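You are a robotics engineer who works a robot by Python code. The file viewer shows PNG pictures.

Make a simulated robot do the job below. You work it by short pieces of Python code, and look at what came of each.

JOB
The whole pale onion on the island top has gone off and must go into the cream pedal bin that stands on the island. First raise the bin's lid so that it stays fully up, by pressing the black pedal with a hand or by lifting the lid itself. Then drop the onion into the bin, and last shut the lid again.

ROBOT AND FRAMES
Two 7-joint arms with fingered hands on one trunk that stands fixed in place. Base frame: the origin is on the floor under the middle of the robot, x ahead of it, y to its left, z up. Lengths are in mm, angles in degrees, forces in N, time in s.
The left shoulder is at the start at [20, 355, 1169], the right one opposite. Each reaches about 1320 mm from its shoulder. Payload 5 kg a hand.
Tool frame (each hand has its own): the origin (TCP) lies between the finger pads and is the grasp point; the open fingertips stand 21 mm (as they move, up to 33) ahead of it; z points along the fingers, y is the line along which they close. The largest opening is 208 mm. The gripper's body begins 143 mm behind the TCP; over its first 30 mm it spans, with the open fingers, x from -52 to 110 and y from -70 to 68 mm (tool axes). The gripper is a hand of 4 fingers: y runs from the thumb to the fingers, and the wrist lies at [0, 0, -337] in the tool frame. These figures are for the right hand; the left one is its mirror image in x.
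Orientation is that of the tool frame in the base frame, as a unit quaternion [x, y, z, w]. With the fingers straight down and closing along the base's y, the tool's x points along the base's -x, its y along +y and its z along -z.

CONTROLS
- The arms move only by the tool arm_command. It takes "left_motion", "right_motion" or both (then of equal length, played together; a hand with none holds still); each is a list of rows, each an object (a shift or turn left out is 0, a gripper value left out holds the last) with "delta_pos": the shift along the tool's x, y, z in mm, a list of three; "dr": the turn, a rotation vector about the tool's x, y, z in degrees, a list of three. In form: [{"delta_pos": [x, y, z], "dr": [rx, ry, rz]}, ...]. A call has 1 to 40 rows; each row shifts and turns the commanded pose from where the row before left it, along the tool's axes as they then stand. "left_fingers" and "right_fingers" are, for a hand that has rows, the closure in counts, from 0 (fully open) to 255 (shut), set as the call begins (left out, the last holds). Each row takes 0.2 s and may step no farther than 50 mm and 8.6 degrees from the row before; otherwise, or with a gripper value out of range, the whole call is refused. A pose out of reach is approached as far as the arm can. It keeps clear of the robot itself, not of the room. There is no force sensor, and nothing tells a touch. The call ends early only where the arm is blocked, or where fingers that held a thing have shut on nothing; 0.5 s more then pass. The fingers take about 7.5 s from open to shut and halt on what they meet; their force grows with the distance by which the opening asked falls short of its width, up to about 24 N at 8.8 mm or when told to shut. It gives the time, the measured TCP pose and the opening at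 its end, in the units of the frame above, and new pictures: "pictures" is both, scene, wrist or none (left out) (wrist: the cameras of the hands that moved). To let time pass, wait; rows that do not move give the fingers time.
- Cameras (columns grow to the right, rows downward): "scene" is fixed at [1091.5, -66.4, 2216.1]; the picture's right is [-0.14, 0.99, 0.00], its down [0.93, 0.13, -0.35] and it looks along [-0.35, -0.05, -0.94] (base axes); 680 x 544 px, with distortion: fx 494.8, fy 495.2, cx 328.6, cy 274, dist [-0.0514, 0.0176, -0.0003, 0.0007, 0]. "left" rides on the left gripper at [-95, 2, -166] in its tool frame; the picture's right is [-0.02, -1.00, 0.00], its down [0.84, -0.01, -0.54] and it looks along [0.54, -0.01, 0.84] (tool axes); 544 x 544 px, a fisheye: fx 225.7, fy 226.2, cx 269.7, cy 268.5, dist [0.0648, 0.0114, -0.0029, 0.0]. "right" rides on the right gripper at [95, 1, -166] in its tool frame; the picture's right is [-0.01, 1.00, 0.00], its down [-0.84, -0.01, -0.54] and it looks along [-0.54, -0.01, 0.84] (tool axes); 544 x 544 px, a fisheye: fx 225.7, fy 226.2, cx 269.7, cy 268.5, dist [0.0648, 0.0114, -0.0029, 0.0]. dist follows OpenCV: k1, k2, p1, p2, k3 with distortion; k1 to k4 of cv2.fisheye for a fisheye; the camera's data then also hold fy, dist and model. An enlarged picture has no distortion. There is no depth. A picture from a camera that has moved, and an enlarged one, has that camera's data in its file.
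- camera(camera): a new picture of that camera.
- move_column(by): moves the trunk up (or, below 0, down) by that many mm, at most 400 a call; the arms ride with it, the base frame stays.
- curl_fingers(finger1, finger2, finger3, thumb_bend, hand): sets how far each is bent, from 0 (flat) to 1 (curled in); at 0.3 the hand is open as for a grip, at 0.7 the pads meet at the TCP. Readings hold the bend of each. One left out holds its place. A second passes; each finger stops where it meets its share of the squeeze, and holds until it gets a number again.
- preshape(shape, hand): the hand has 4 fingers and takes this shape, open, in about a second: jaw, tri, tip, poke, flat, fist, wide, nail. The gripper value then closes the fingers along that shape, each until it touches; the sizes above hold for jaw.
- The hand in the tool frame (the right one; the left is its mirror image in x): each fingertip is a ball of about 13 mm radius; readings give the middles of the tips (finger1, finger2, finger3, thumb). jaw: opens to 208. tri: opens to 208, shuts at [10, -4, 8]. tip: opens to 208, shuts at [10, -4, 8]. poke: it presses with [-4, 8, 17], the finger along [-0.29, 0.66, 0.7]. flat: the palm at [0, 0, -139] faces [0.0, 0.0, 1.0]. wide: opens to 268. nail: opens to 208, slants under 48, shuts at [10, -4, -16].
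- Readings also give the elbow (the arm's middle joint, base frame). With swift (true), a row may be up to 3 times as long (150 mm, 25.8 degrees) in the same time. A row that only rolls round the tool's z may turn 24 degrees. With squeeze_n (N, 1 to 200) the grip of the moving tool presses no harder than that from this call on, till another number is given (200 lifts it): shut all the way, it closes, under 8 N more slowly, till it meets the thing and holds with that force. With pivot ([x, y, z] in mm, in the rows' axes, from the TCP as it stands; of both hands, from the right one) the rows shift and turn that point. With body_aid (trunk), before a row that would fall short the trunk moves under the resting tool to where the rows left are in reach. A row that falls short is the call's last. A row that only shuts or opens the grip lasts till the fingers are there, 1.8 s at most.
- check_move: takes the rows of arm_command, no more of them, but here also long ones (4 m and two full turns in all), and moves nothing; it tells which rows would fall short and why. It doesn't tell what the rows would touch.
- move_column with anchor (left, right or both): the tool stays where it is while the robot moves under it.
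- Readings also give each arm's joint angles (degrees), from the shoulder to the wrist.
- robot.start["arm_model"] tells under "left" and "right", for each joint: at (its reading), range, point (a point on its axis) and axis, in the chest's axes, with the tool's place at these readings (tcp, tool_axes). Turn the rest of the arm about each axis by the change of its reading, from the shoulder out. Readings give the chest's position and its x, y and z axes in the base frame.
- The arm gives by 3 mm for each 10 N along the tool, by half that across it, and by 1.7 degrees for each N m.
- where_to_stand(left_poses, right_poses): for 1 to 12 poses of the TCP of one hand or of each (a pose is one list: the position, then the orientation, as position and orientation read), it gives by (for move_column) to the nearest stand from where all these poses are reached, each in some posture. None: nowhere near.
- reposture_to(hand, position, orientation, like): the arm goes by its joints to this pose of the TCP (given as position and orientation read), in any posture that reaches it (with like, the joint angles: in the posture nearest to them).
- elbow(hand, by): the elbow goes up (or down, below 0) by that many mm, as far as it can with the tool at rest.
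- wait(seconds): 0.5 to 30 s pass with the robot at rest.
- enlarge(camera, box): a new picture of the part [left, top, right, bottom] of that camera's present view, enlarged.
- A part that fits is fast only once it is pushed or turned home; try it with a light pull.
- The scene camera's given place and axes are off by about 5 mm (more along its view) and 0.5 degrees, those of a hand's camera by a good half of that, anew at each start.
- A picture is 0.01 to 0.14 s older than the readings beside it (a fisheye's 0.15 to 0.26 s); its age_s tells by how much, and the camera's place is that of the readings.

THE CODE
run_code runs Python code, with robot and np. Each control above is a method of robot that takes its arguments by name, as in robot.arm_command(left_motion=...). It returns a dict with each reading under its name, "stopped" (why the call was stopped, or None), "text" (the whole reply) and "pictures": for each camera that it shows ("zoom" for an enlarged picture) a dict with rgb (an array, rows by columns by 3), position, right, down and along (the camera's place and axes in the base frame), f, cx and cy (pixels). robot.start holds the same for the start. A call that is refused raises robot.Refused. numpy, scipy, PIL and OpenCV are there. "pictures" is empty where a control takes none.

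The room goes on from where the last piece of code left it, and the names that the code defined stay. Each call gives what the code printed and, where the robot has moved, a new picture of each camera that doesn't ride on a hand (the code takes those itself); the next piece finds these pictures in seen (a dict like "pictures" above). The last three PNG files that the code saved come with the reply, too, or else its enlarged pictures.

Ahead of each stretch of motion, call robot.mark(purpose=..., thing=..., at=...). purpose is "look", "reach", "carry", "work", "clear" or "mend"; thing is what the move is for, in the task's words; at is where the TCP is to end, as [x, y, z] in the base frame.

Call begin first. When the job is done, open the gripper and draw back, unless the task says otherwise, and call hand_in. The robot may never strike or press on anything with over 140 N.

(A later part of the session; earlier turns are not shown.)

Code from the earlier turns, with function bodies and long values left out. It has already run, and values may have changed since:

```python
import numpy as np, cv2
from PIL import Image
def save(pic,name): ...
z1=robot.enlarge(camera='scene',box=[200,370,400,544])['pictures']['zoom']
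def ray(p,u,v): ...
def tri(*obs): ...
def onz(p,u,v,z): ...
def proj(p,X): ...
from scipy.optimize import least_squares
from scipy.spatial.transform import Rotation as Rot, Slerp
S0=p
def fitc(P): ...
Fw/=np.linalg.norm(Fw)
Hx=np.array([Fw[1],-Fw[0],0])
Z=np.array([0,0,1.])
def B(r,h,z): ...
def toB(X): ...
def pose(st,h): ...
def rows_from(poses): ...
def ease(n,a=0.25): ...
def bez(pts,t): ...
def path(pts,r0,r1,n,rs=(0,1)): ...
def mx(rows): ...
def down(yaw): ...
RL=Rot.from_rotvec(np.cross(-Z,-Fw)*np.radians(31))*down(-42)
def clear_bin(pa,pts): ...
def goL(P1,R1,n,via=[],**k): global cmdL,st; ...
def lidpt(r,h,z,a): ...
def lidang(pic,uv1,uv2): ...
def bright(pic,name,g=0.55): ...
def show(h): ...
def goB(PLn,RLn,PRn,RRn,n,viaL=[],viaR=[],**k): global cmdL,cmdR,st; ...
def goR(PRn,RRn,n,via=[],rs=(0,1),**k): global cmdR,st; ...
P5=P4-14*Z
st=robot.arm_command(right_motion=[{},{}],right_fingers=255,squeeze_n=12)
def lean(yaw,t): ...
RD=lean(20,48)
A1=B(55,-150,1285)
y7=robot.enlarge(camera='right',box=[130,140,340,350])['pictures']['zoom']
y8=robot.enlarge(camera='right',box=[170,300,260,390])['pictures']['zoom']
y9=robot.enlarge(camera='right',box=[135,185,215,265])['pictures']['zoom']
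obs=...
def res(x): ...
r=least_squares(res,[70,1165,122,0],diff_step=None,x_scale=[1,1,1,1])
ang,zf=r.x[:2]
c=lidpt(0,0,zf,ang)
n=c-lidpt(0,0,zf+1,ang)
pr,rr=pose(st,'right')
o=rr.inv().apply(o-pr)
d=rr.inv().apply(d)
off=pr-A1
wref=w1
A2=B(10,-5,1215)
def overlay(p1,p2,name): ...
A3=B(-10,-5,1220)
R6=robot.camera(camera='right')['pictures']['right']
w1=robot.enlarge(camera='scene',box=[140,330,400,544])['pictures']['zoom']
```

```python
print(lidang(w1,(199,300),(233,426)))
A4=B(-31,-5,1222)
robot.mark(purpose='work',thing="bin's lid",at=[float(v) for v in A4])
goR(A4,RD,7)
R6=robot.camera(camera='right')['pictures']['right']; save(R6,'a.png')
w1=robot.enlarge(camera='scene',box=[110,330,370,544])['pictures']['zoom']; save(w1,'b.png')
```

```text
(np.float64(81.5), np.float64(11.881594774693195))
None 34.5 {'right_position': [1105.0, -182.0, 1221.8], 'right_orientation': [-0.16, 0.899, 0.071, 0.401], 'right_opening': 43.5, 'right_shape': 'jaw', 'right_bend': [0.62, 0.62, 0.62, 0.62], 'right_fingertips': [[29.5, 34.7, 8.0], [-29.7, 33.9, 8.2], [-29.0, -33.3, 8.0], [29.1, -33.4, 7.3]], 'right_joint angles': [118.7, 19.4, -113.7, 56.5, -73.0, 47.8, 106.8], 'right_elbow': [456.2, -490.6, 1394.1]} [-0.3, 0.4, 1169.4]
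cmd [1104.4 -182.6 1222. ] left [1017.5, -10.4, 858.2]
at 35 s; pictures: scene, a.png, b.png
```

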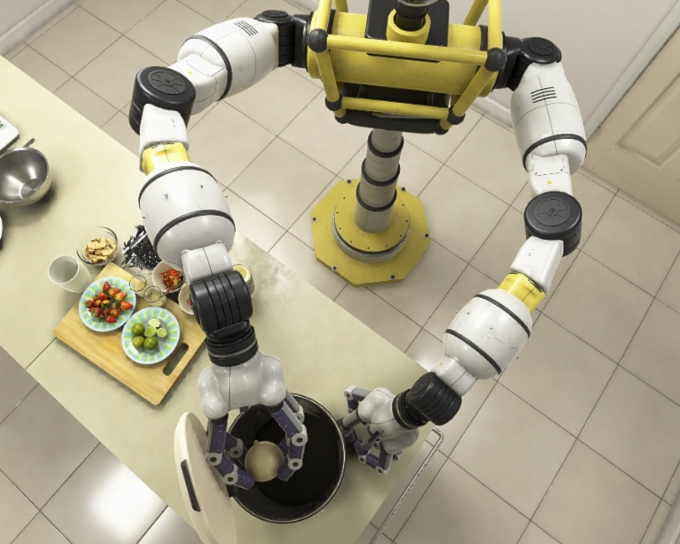

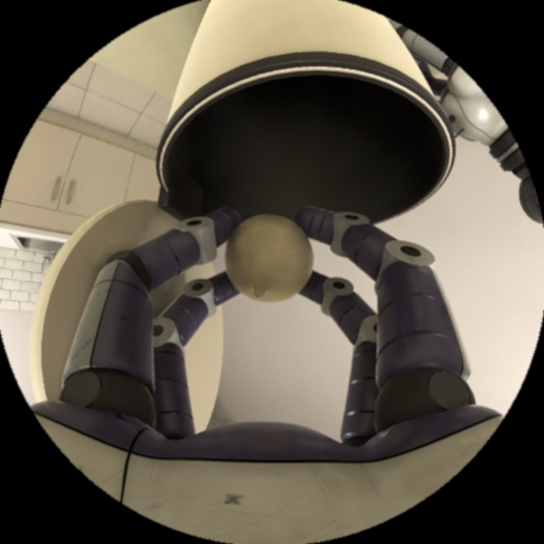

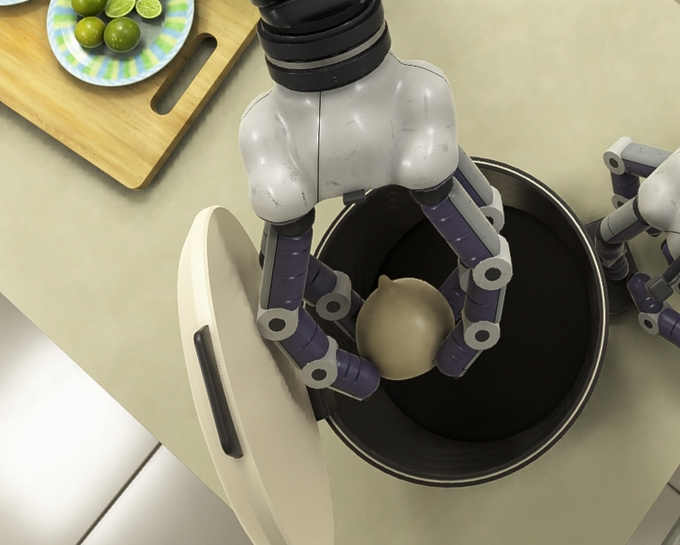

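```python
print(lidang(w1,(204,327),(238,455)))
wprev=w1
A5=B(-42,-5,1226)
robot.mark(purpose='work',thing="bin's lid",at=[float(v) for v in A5])
goR(A5,RD,4)
R6=robot.camera(camera='right')['pictures']['right']; save(R6,'a.png')
w1=robot.enlarge(camera='scene',box=[110,330,370,544])['pictures']['zoom']; save(w1,'b.png')
overlay(wprev,w1,'c.png')
```

```text
(np.float64(90.5), np.float64(12.699498154707646))
None 35.6 {'right_position': [1110.6, -191.6, 1227.6], 'right_orientation': [-0.161, 0.899, 0.071, 0.4], 'right_opening': 43.5, 'right_shape': 'jaw', 'right_bend': [0.62, 0.62, 0.62, 0.62], 'right_fingertips': [[29.5, 34.7, 8.0], [-29.7, 33.9, 8.2], [-29.0, -33.3, 8.0], [29.1, -33.4, 7.3]], 'right_joint angles': [118.4, 19.4, -113.0, 54.9, -72.3, 48.5, 105.0], 'right_elbow': [462.6, -492.9, 1391.0]} [-0.3, 0.4, 1169.4]
cmd [1109.7 -192.3 1226. ] left [1017.5, -10.4, 858.2]
at 36 s; pictures: scene, a.png, b.png, c.png
```

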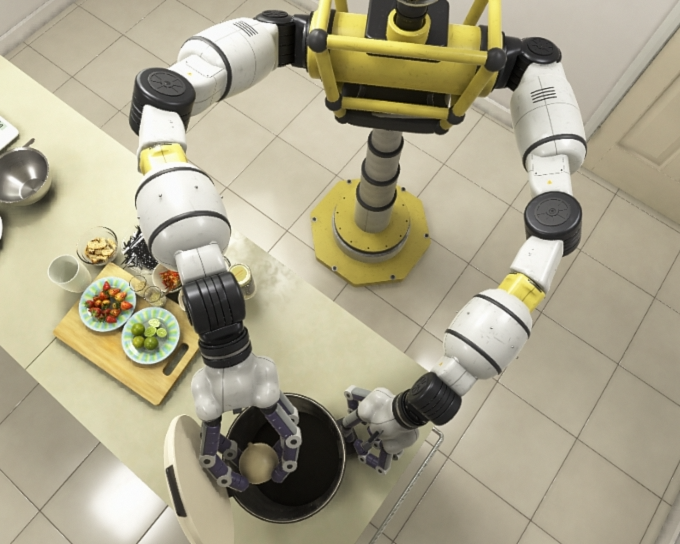

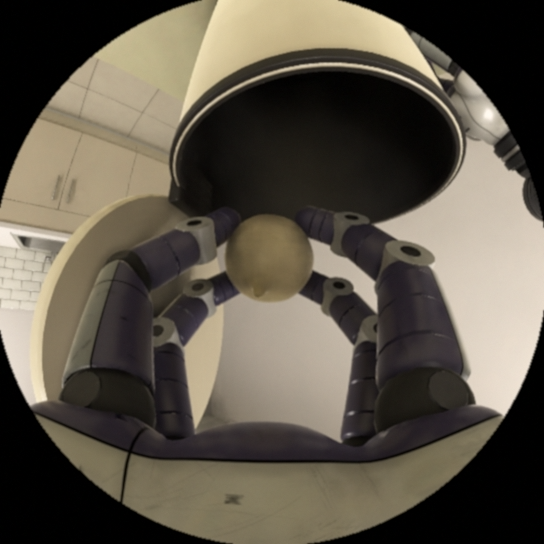

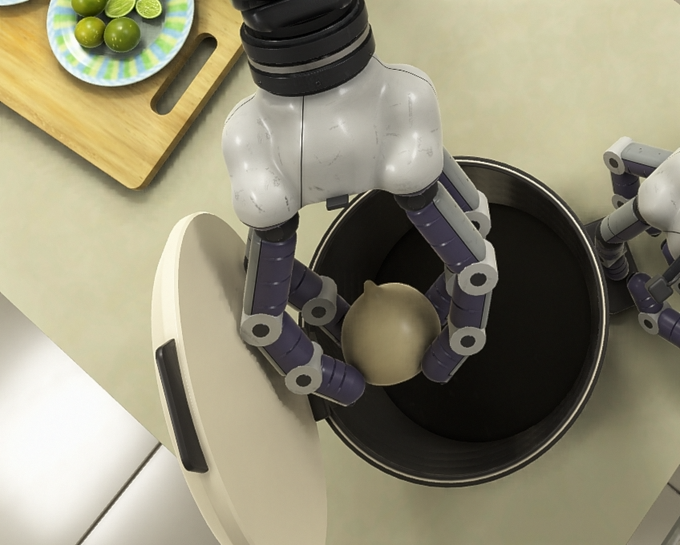

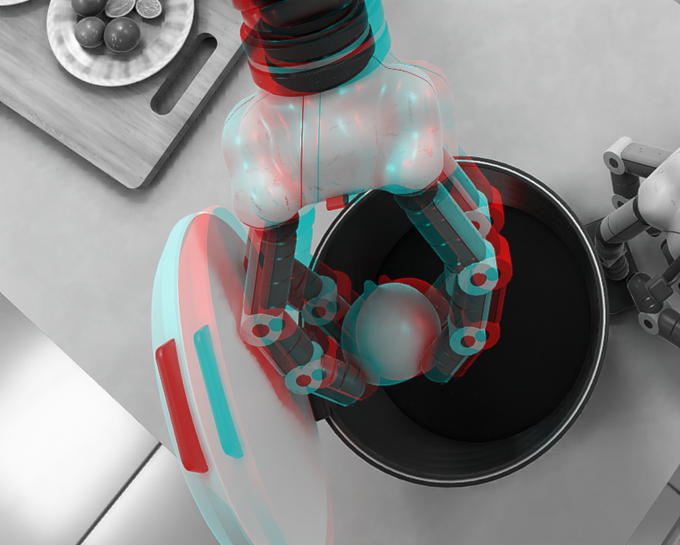

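```python
print(lidang(w1,(163,346),(194,470)))
wprev=w1
A6=B(-57,-5,1275)
robot.mark(purpose='work',thing="bin's lid",at=[float(v) for v in A6])
goR(A6,RD,6)
R6=robot.camera(camera='right')['pictures']['right']; save(R6,'a.png')
w1=robot.enlarge(camera='scene',box=[110,330,370,544])['pictures']['zoom']; save(w1,'b.png')
overlay(wprev,w1,'c.png')
```

```text
(np.float64(96.0), np.float64(10.00722949646788))
None 37.3 {'right_position': [1116.0, -196.5, 1274.4], 'right_orientation': [-0.156, 0.899, 0.063, 0.404], 'right_opening': 43.0, 'right_shape': 'jaw', 'right_bend': [0.61, 0.62, 0.63, 0.62], 'right_fingertips': [[29.5, 34.7, 8.0], [-29.7, 33.9, 8.2], [-28.6, -31.8, 8.0], [29.1, -33.4, 7.3]], 'right_joint angles': [119.4, 17.4, -111.4, 49.2, -70.9, 52.2, 101.8], 'right_elbow': [460.2, -474.5, 1401.0]} [-0.3, -0.3, 1168.9]
cmd [1116.9 -205.5 1275. ] left [1017.0, -11.3, 858.6]
at 37 s; pictures: scene, a.png, b.png, c.png
```

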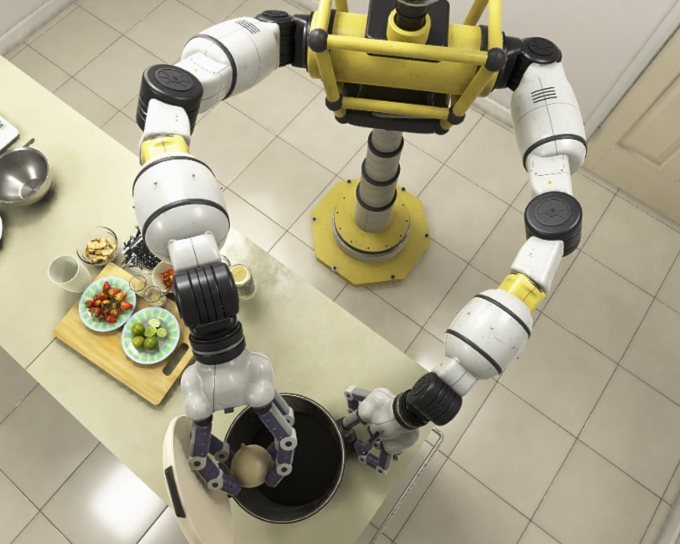

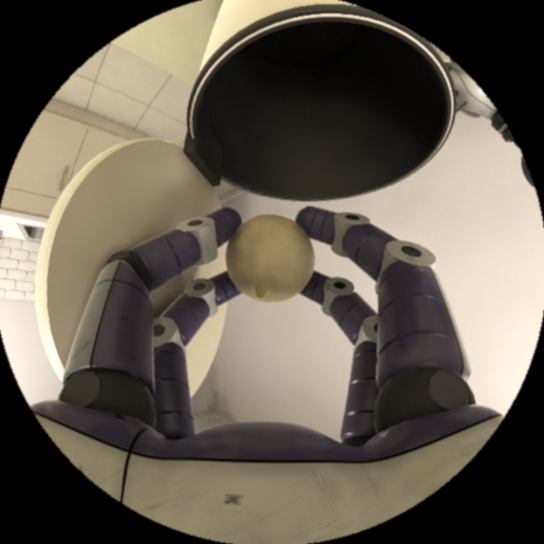

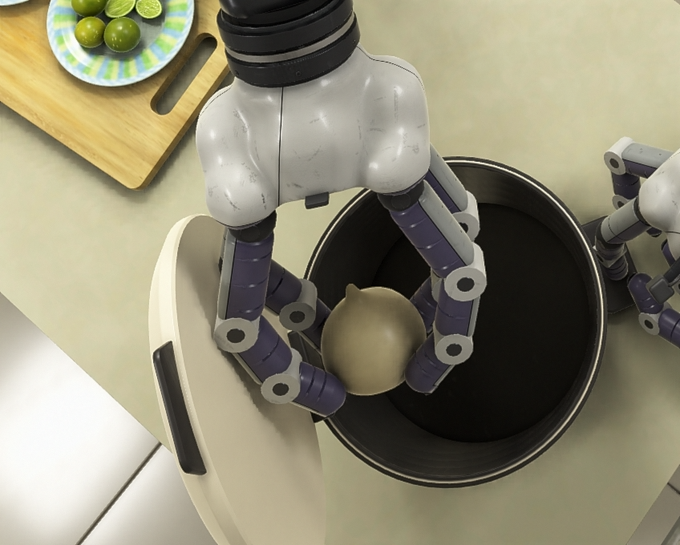

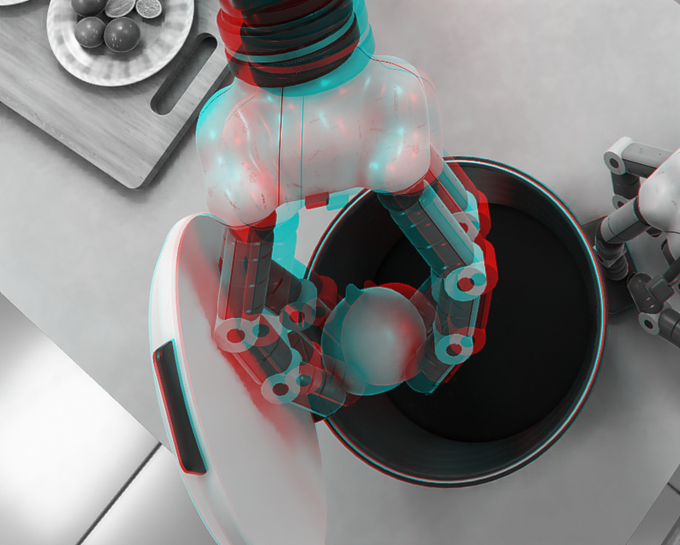

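```python
A7=B(3,-5,1197); P6=B(290,-20,980)
robot.mark(purpose='carry',thing='whole pale onion (the left hand leaves the pedal)',at=[float(v) for v in A7])
goB(P6,RL,A7,RD,12,viaL=[P5+70*Z,P5+100*Z+10*Fw],viaR=[B(0,-5,1270)])
R6=robot.camera(camera='right')['pictures']['right']; save(R6,'a.png')
w1=robot.enlarge(camera='scene',box=[110,330,370,544])['pictures']['zoom']; save(w1,'b.png')
overlay(wprev,w1,'c.png')
```

```text
None 40.9 {'left_position': [938.9, 93.3, 981.3], 'left_orientation': [0.345, 0.899, -0.174, 0.204], 'left_opening': 0.0, 'left_shape': 'poke', 'left_bend': [0.81, 0.8, 0.8, 0.31], 'left_fingertips': [[-28.8, 17.5, -52.9], [28.6, 17.8, -53.0], [29.2, -17.7, -52.1], [-0.3, -0.2, 8.4]], 'left_joint angles': [111.4, 22.6, -116.7, 69.2, -51.3, 52.6, -97.5], 'left_elbow': [478.8, 518.9, 1330.5]} [0.4, 0.7, 1168.5]
None 40.9 {'right_position': [1089.4, -151.4, 1196.4], 'right_orientation': [-0.162, 0.9, 0.071, 0.399], 'right_opening': 43.2, 'right_shape': 'jaw', 'right_bend': [0.62, 0.62, 0.63, 0.62], 'right_fingertips': [[29.5, 34.7, 8.0], [-29.7, 33.9, 8.2], [-28.6, -31.8, 8.0], [29.1, -33.4, 7.3]], 'right_joint angles': [119.7, 19.2, -116.1, 61.8, -75.1, 45.3, 112.6], 'right_elbow': [458.1, -489.7, 1400.4]} [0.4, 0.7, 1168.5]
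at 41 s; pictures: scene, a.png, b.png, c.png
```

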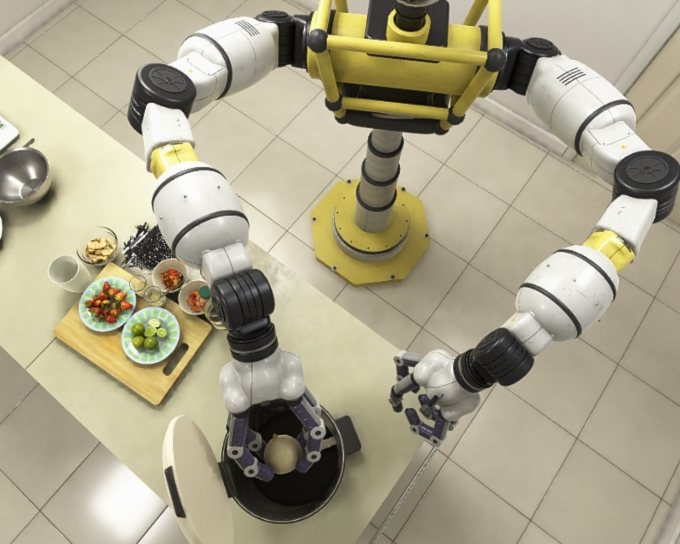

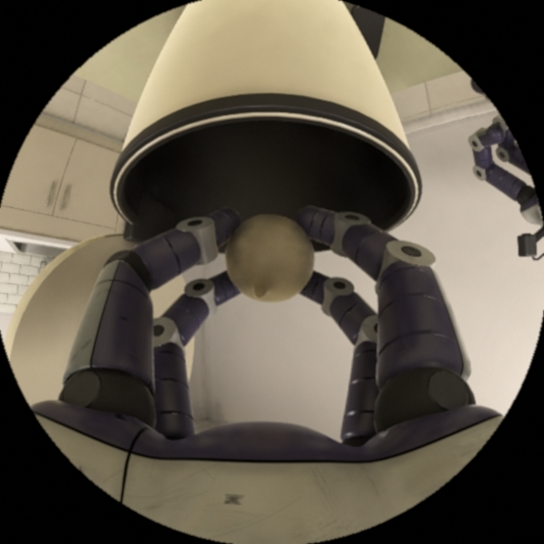

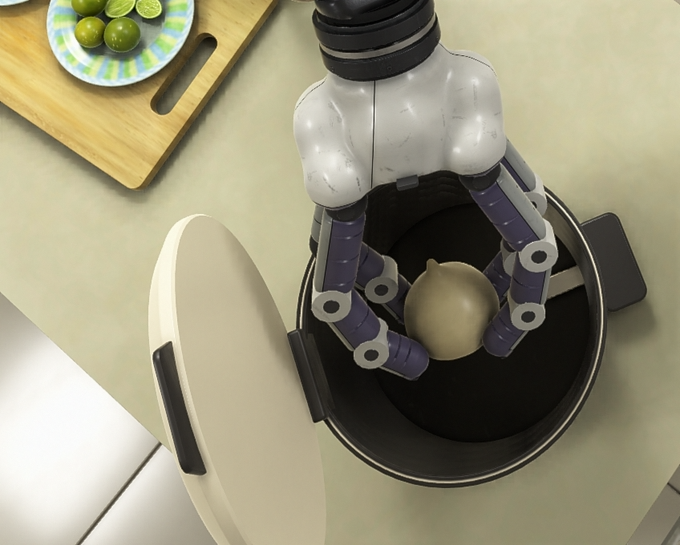

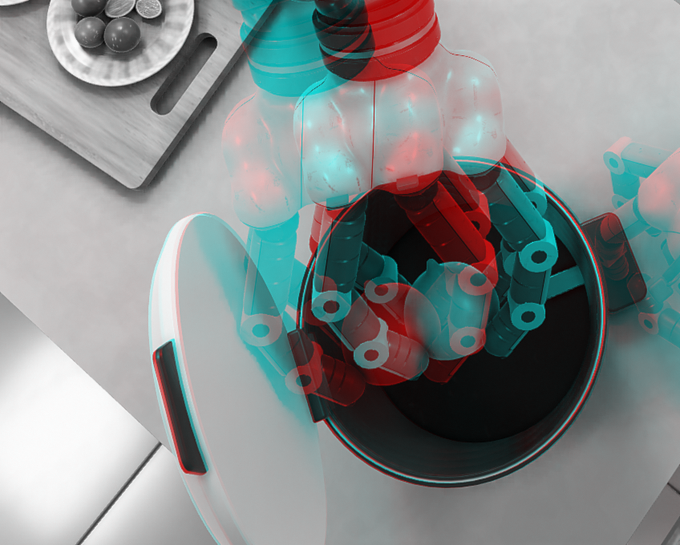

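```python
robot.mark(purpose='clear',thing='whole pale onion, dropped into the bin',at=[float(v) for v in A7])
st=robot.arm_command(right_motion=[{}],right_fingers=148); show('right')
R6=robot.camera(camera='right')['pictures']['right']; save(R6,'a.png')
w1=robot.enlarge(camera='scene',box=[110,330,370,544])['pictures']['zoom']; save(w1,'b.png')
```

```text
None 42.2 {'right_position': [1089.5, -151.5, 1196.6], 'right_orientation': [-0.159, 0.9, 0.07, 0.4], 'right_opening': 87.7, 'right_shape': 'jaw', 'right_bend': [0.53, 0.53, 0.53, 0.53], 'right_fingertips': [[29.3, 57.6, 8.0], [-29.5, 55.8, 8.2], [-28.4, -55.7, 7.7], [30.3, -56.5, 7.8]], 'right_joint angles': [119.9, 19.0, -116.4, 61.9, -75.4, 45.3, 113.5], 'right_elbow': [456.8, -488.6, 1400.8]} [0.4, 0.7, 1168.5]
at 43 s; pictures: scene, a.png, b.png
```

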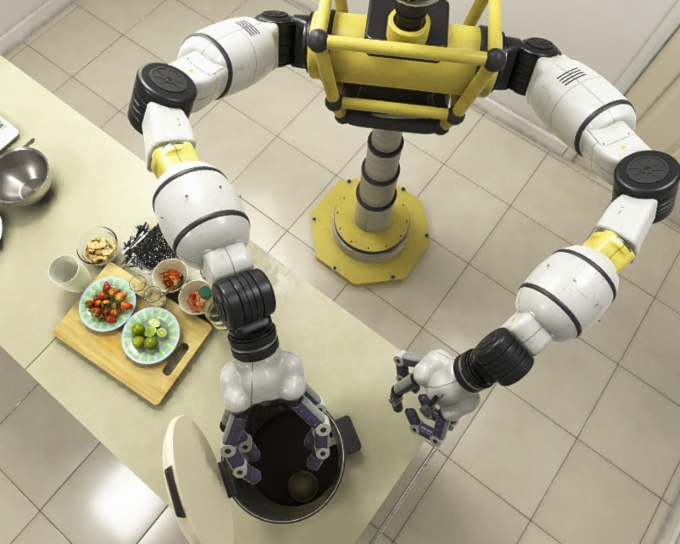

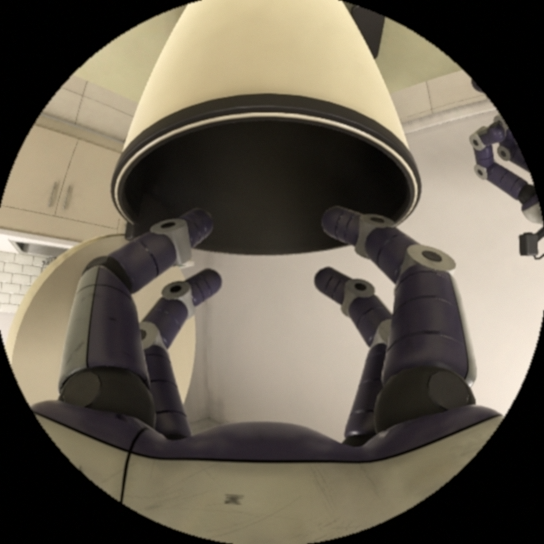

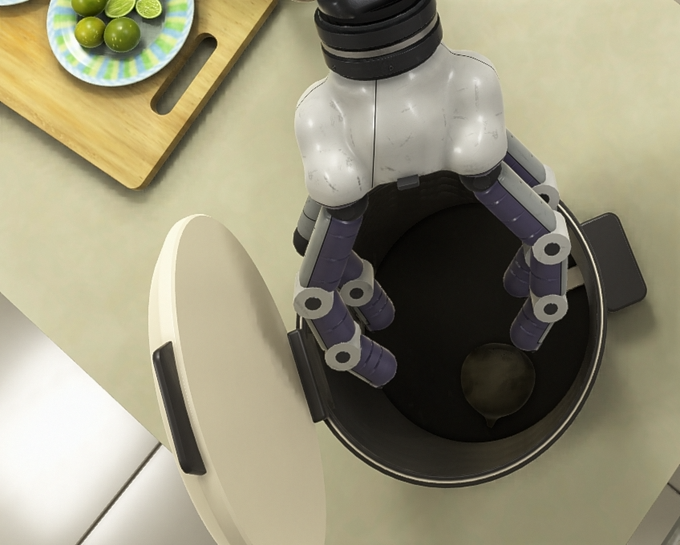

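```python
def lidframe(a):
    o=lidpt(-124.4,0,1175,a)-1.5*Fw; s=lidpt(-123.4,0,1175,a)-lidpt(-124.4,0,1175,a); n=lidpt(-124.4,0,1176,a)-lidpt(-124.4,0,1175,a); return o-4*Hx,s,n
def strad(a,d,tilt=30):
    o,s,n=lidframe(a); t=np.radians(tilt)
    z=np.cos(t)*Hx-np.sin(t)*s; y=-n; x=np.cross(y,z)
    return o+124.4*s+1*n-d*z, Rot.from_matrix(np.stack([x,y,z],1))
hp=[([sx*29,sy*y,z],r) for sx in(-1,1) for sy in(-1,1) for y,z,r in[(57,8,14),(75,-25,21),(85,-70,23),(68,-105,22),(52,-140,30)]]+[([105,0,-166],18)]
def clr(P_,R_,a):
    o,s,n=lidframe(a); c=o+124.4*s; dl=[];db=[]
    for q,r in hp:
        X=P_+R_.apply(q); v=X-c; k=v@n; rad=np.hypot(v@s,v@Hx)
        d1=np.hypot(max(rad-127,0),max(abs(k-2)-14,0))
        d2=np.linalg.norm([max(abs(v@s-132)-14,0),max(abs(v@Hx)-36,0),max(abs(k+6)-5,0)])
        dl.append(min(d1,d2)-r)
        b=toB(X); db.append(np.hypot(max(abs(np.hypot(*b[:2])-120)-7,0),max(b[2]-1168,0))-r)
    return round(min(dl)),round(min(db))
S1,RS1=strad(95.5,98)
via=[B(10,-40,1340),B(20,-230,1420),B(-150,-250,1440),strad(95.5,200)[0]]
pa=path([A7,*via,S1],RD,RS1,18,rs=(0.1,0.8))
print([clr(*q,95.5) for q in pa])
arc=[strad(95.5+(37-95.5)*e,98) for e in ease(16)]
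print([clr(*q,95.5+(37-95.5)*e) for q,e in zip(arc,ease(16))])
r1=rows_from(pa); r2=rows_from(arc); print(mx(r1),mx(r2))
c=robot.check_move(right_motion=r1+r2)['text']; print(c)
if 'every row is in reach' in c and min(clr(*q,95.5)[0] for q in pa)>12:
    robot.mark(purpose='reach',thing="bin's lid",at=[float(v) for v in S1])
    goR(S1,RS1,18,via=via,rs=(0.1,0.8))
    R6=robot.camera(camera='right')['pictures']['right']; save(R6,'a.png')
    w1=robot.enlarge(camera='scene',box=[110,330,370,544])['pictures']['zoom']; save(w1,'b.png')
```

```text
[(23, 13), (24, 16), (25, 24), (28, 39), (30, 58), (31, 77), (30, 98), (31, 121), (31, 145), (40, 170), (48, 192), (64, 209), (69, 215), (53, 201), (34, 178), (27, 161), (28, 150), (28, 144), (28, 142)]
[(28, 142), (28, 142), (28, 140), (28, 137), (28, 133), (28, 127), (28, 120), (28, 112), (28, 103), (28, 92), (28, 79), (28, 66), (28, 52), (28, 40), (28, 31), (28, 26), (28, 24)]
(np.float64(35.2), np.float64(1.6)) (np.float64(14.7), np.float64(4.9))
every row is in reach
right fingertips at the last pose, as now bent (base frame): [[999.0, -178.0, 1217.0], [1005.0, -130.0, 1248.0], [1038.0, -189.0, 1338.0], [1032.0, -239.0, 1308.0]]
None 46.9 {'right_position': [1084.8, -321.1, 1348.1], 'right_orientation': [-0.19, 0.845, 0.162, 0.472], 'right_opening': 87.7, 'right_shape': 'jaw', 'right_bend': [0.53, 0.53, 0.53, 0.53], 'right_fingertips': [[29.3, 57.6, 8.0], [-29.5, 55.8, 8.2], [-28.4, -55.7, 7.7], [30.3, -56.5, 7.8]], 'right_joint angles': [118.9, 34.6, -102.4, 57.2, -61.6, 47.3, 84.4], 'right_elbow': [407.5, -613.7, 1371.8]} [0.4, 0.7, 1168.5]
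cmd [1084.6 -321.5 1347.5] left [939.0, 93.7, 981.3]
at 47 s; pictures: scene, a.png, b.png
```

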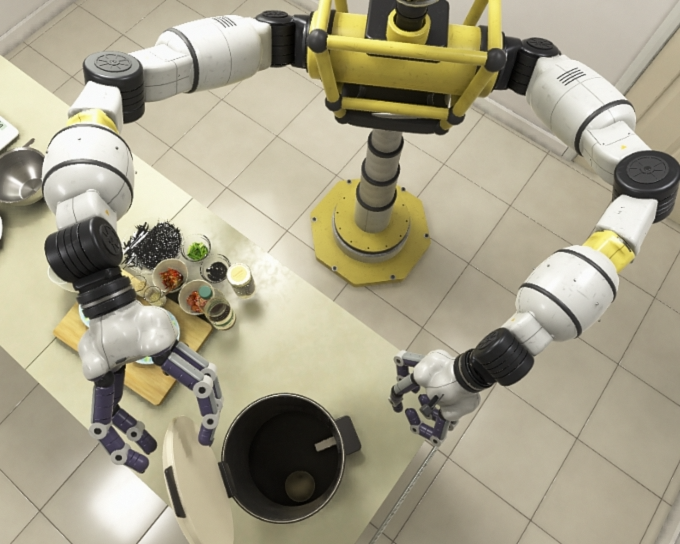

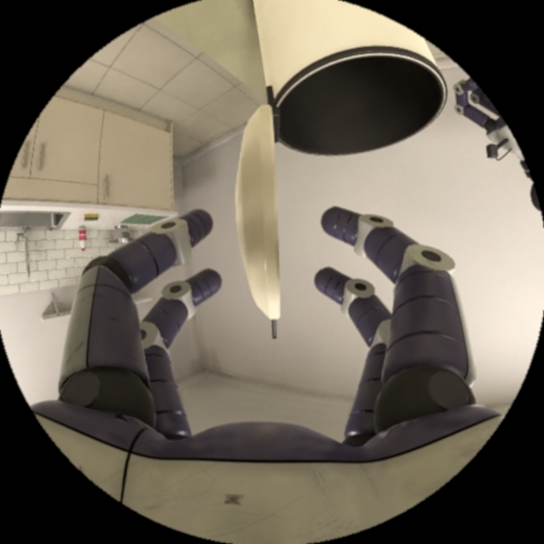

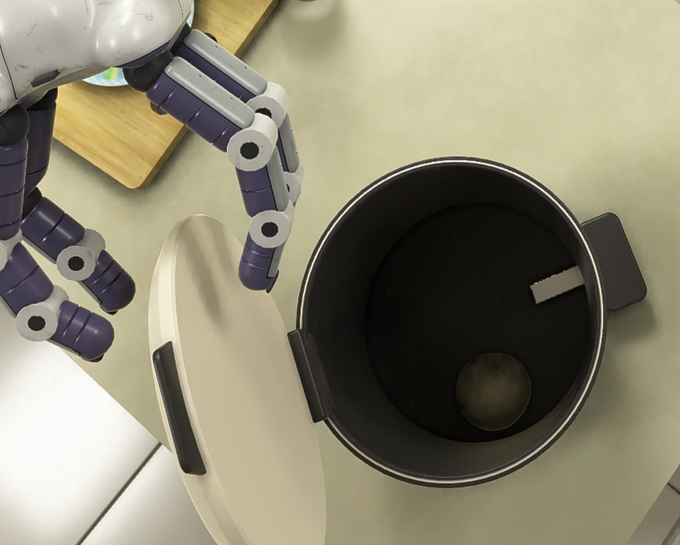

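```python
robot.mark(purpose='work',thing="bin's lid",at=[float(v) for v in arc[-1][0]])
st=robot.arm_command(right_motion=r2,pictures='wrist'); cmdR=arc[-1]; show('right')
save(st['pictures']['right'],'a.png')
if st['stopped'] is None and np.linalg.norm(np.array(st['right_position'])-arc[-1][0])<8:
    E1,RE=strad(37,290)
    robot.mark(purpose='clear',thing="bin's lid",at=[float(v) for v in E1])
    goR(E1,RE,10)
R6=robot.camera(camera='right')['pictures']['right']; save(R6,'b.png')
```

```text
None 50.9 {'right_position': [1010.7, -185.2, 1280.9], 'right_orientation': [-0.409, 0.696, -0.263, 0.529], 'right_opening': 87.8, 'right_shape': 'jaw', 'right_bend': [0.53, 0.53, 0.53, 0.53], 'right_fingertips': [[29.3, 57.6, 8.0], [-29.1, 56.8, 9.4], [-28.4, -55.7, 7.7], [30.3, -56.5, 7.8]], 'right_joint angles': [132.6, 26.2, -125.4, 94.8, -131.2, 46.2, 125.2], 'right_elbow': [381.9, -552.5, 1469.8]} [0.5, 0.7, 1168.5]
None 53.4 {'right_position': [829.2, -197.4, 1338.5], 'right_orientation': [-0.407, 0.696, -0.261, 0.53], 'right_opening': 87.4, 'right_shape': 'jaw', 'right_bend': [0.53, 0.53, 0.53, 0.53], 'right_fingertips': [[29.3, 57.6, 8.0], [-29.1, 56.3, 9.6], [-28.4, -55.7, 7.7], [30.3, -56.5, 7.8]], 'right_joint angles': [146.8, 35.1, -123.1, 117.3, -125.1, 57.4, 127.6], 'right_elbow': [277.3, -623.3, 1519.6]} [0.5, 0.8, 1168.5]
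cmd [ 827.5 -197.1 1337.9] left [939.0, 93.8, 981.2]
at 53 s; pictures: scene, a.png, b.png
```

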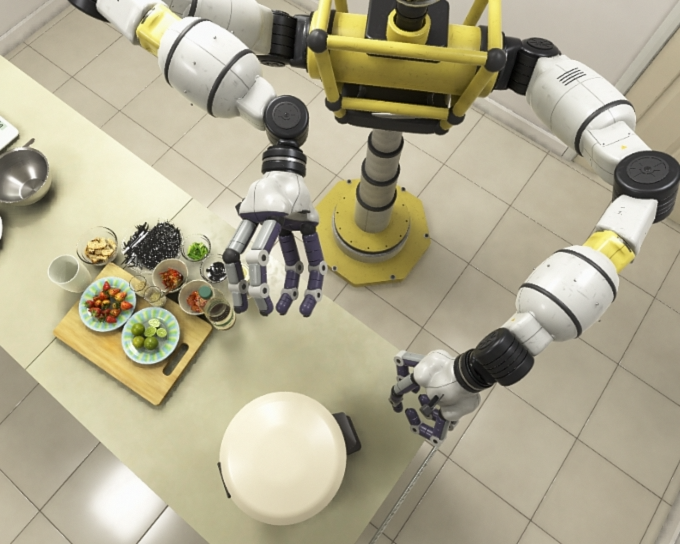

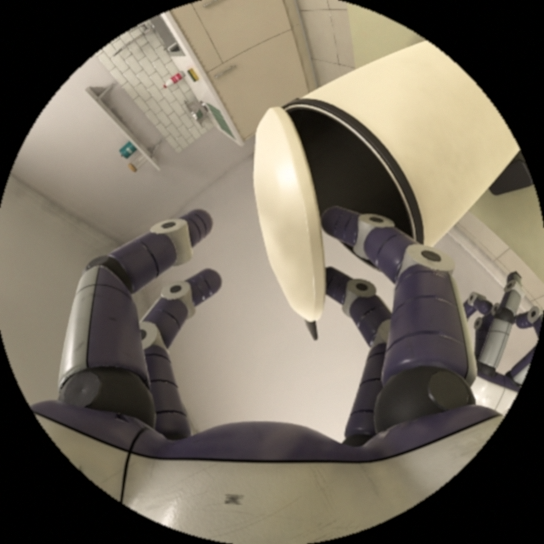

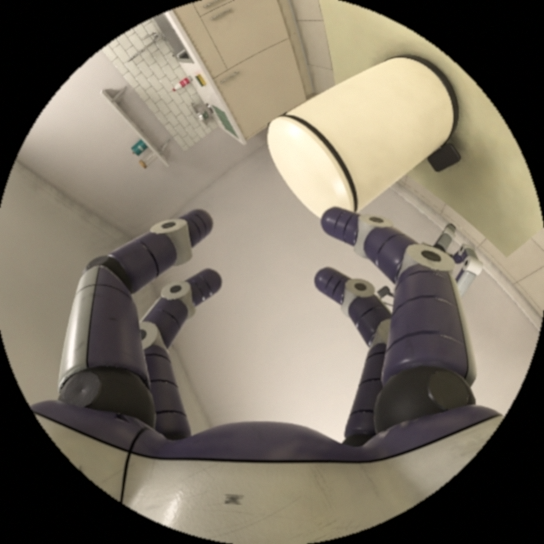

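```python
f1=robot.enlarge(camera='right',box=[255,100,380,225])['pictures']['zoom']; save(f1,'a.png')
f2=robot.enlarge(camera='scene',box=[200,370,400,544])['pictures']['zoom']; overlay(z1,f2,'b.png')
overlay(S0,robot.camera(camera='scene')['pictures']['scene'],'c.png')
```

```text
at 53 s; pictures: a.png, b.png, c.png
```

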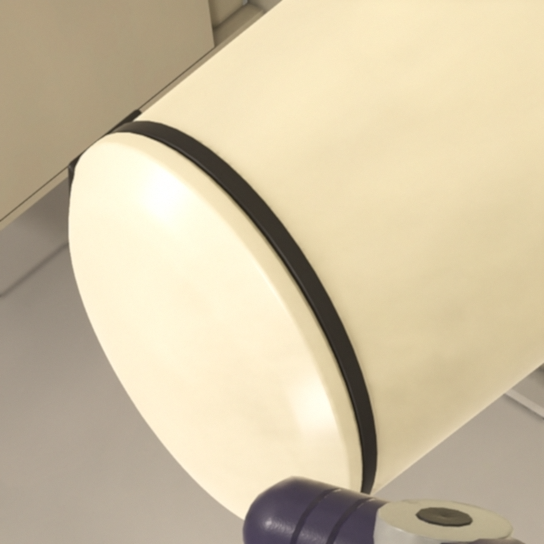

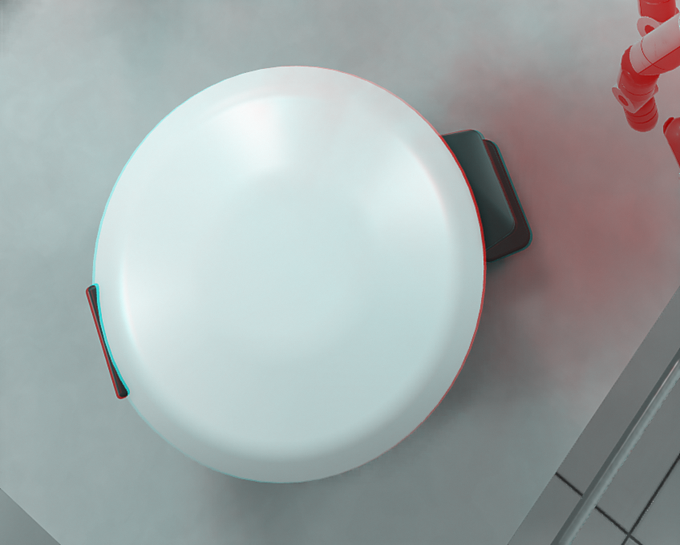

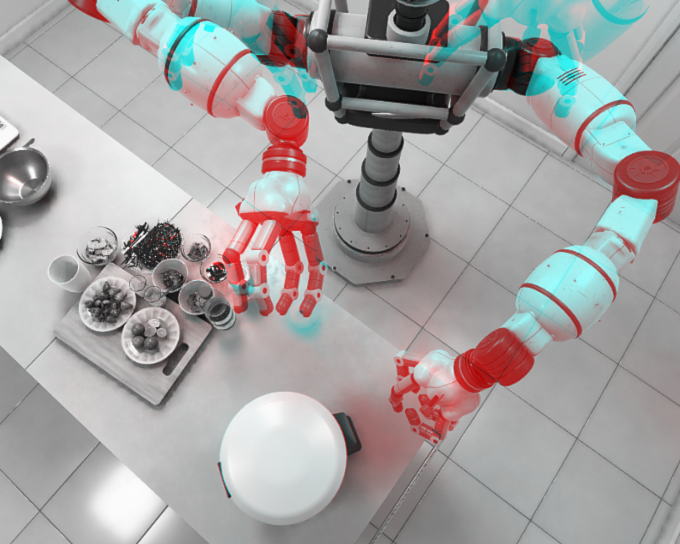

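```python
print([toB(P6+RL.apply([x,y,8])) for x in(-29,29) for y in(-117,117)])
robot.mark(purpose='clear',thing='black pedal of the bin',at=[float(v) for v in P6])
st=robot.preshape(shape='jaw',hand='left'); show('left')
```

```text
[array([ 229.1, -120.7, 1007.3]), array([295.8, 100. , 967.2]), array([ 276. , -140. ,  979.1]), array([342.7,  80.7, 939. ])]
None 54.3 {'left_position': [938.9, 93.6, 981.5], 'left_orientation': [0.345, 0.899, -0.174, 0.204], 'left_opening': 195.1, 'left_shape': 'jaw', 'left_bend': [0.31, 0.31, 0.31, 0.33], 'left_fingertips': [[-28.3, 113.9, 8.7], [29.5, 114.0, 8.8], [29.1, -114.4, 8.6], [-28.7, -112.9, 9.8]], 'left_joint angles': [111.3, 22.6, -116.6, 69.3, -51.3, 52.6, -97.5], 'left_elbow': [478.0, 522.8, 1328.5]} [0.3, 0.7, 1168.6]
at 54 s; pictures: scene
```

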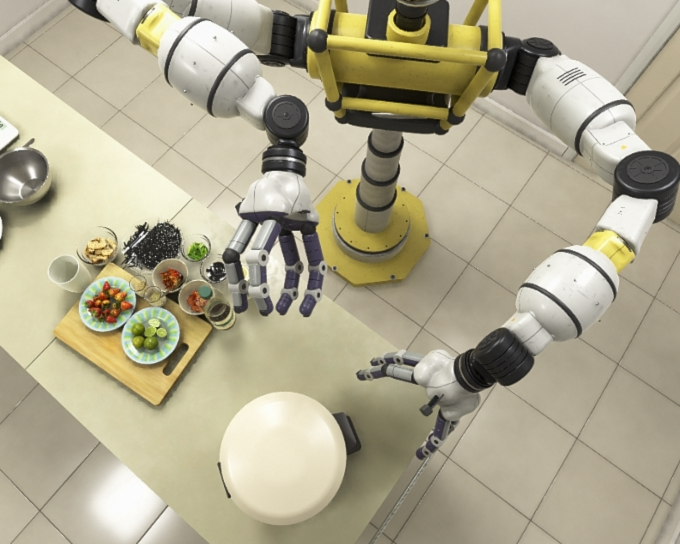

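Request:
hand_in()

```text
Handed in.
```

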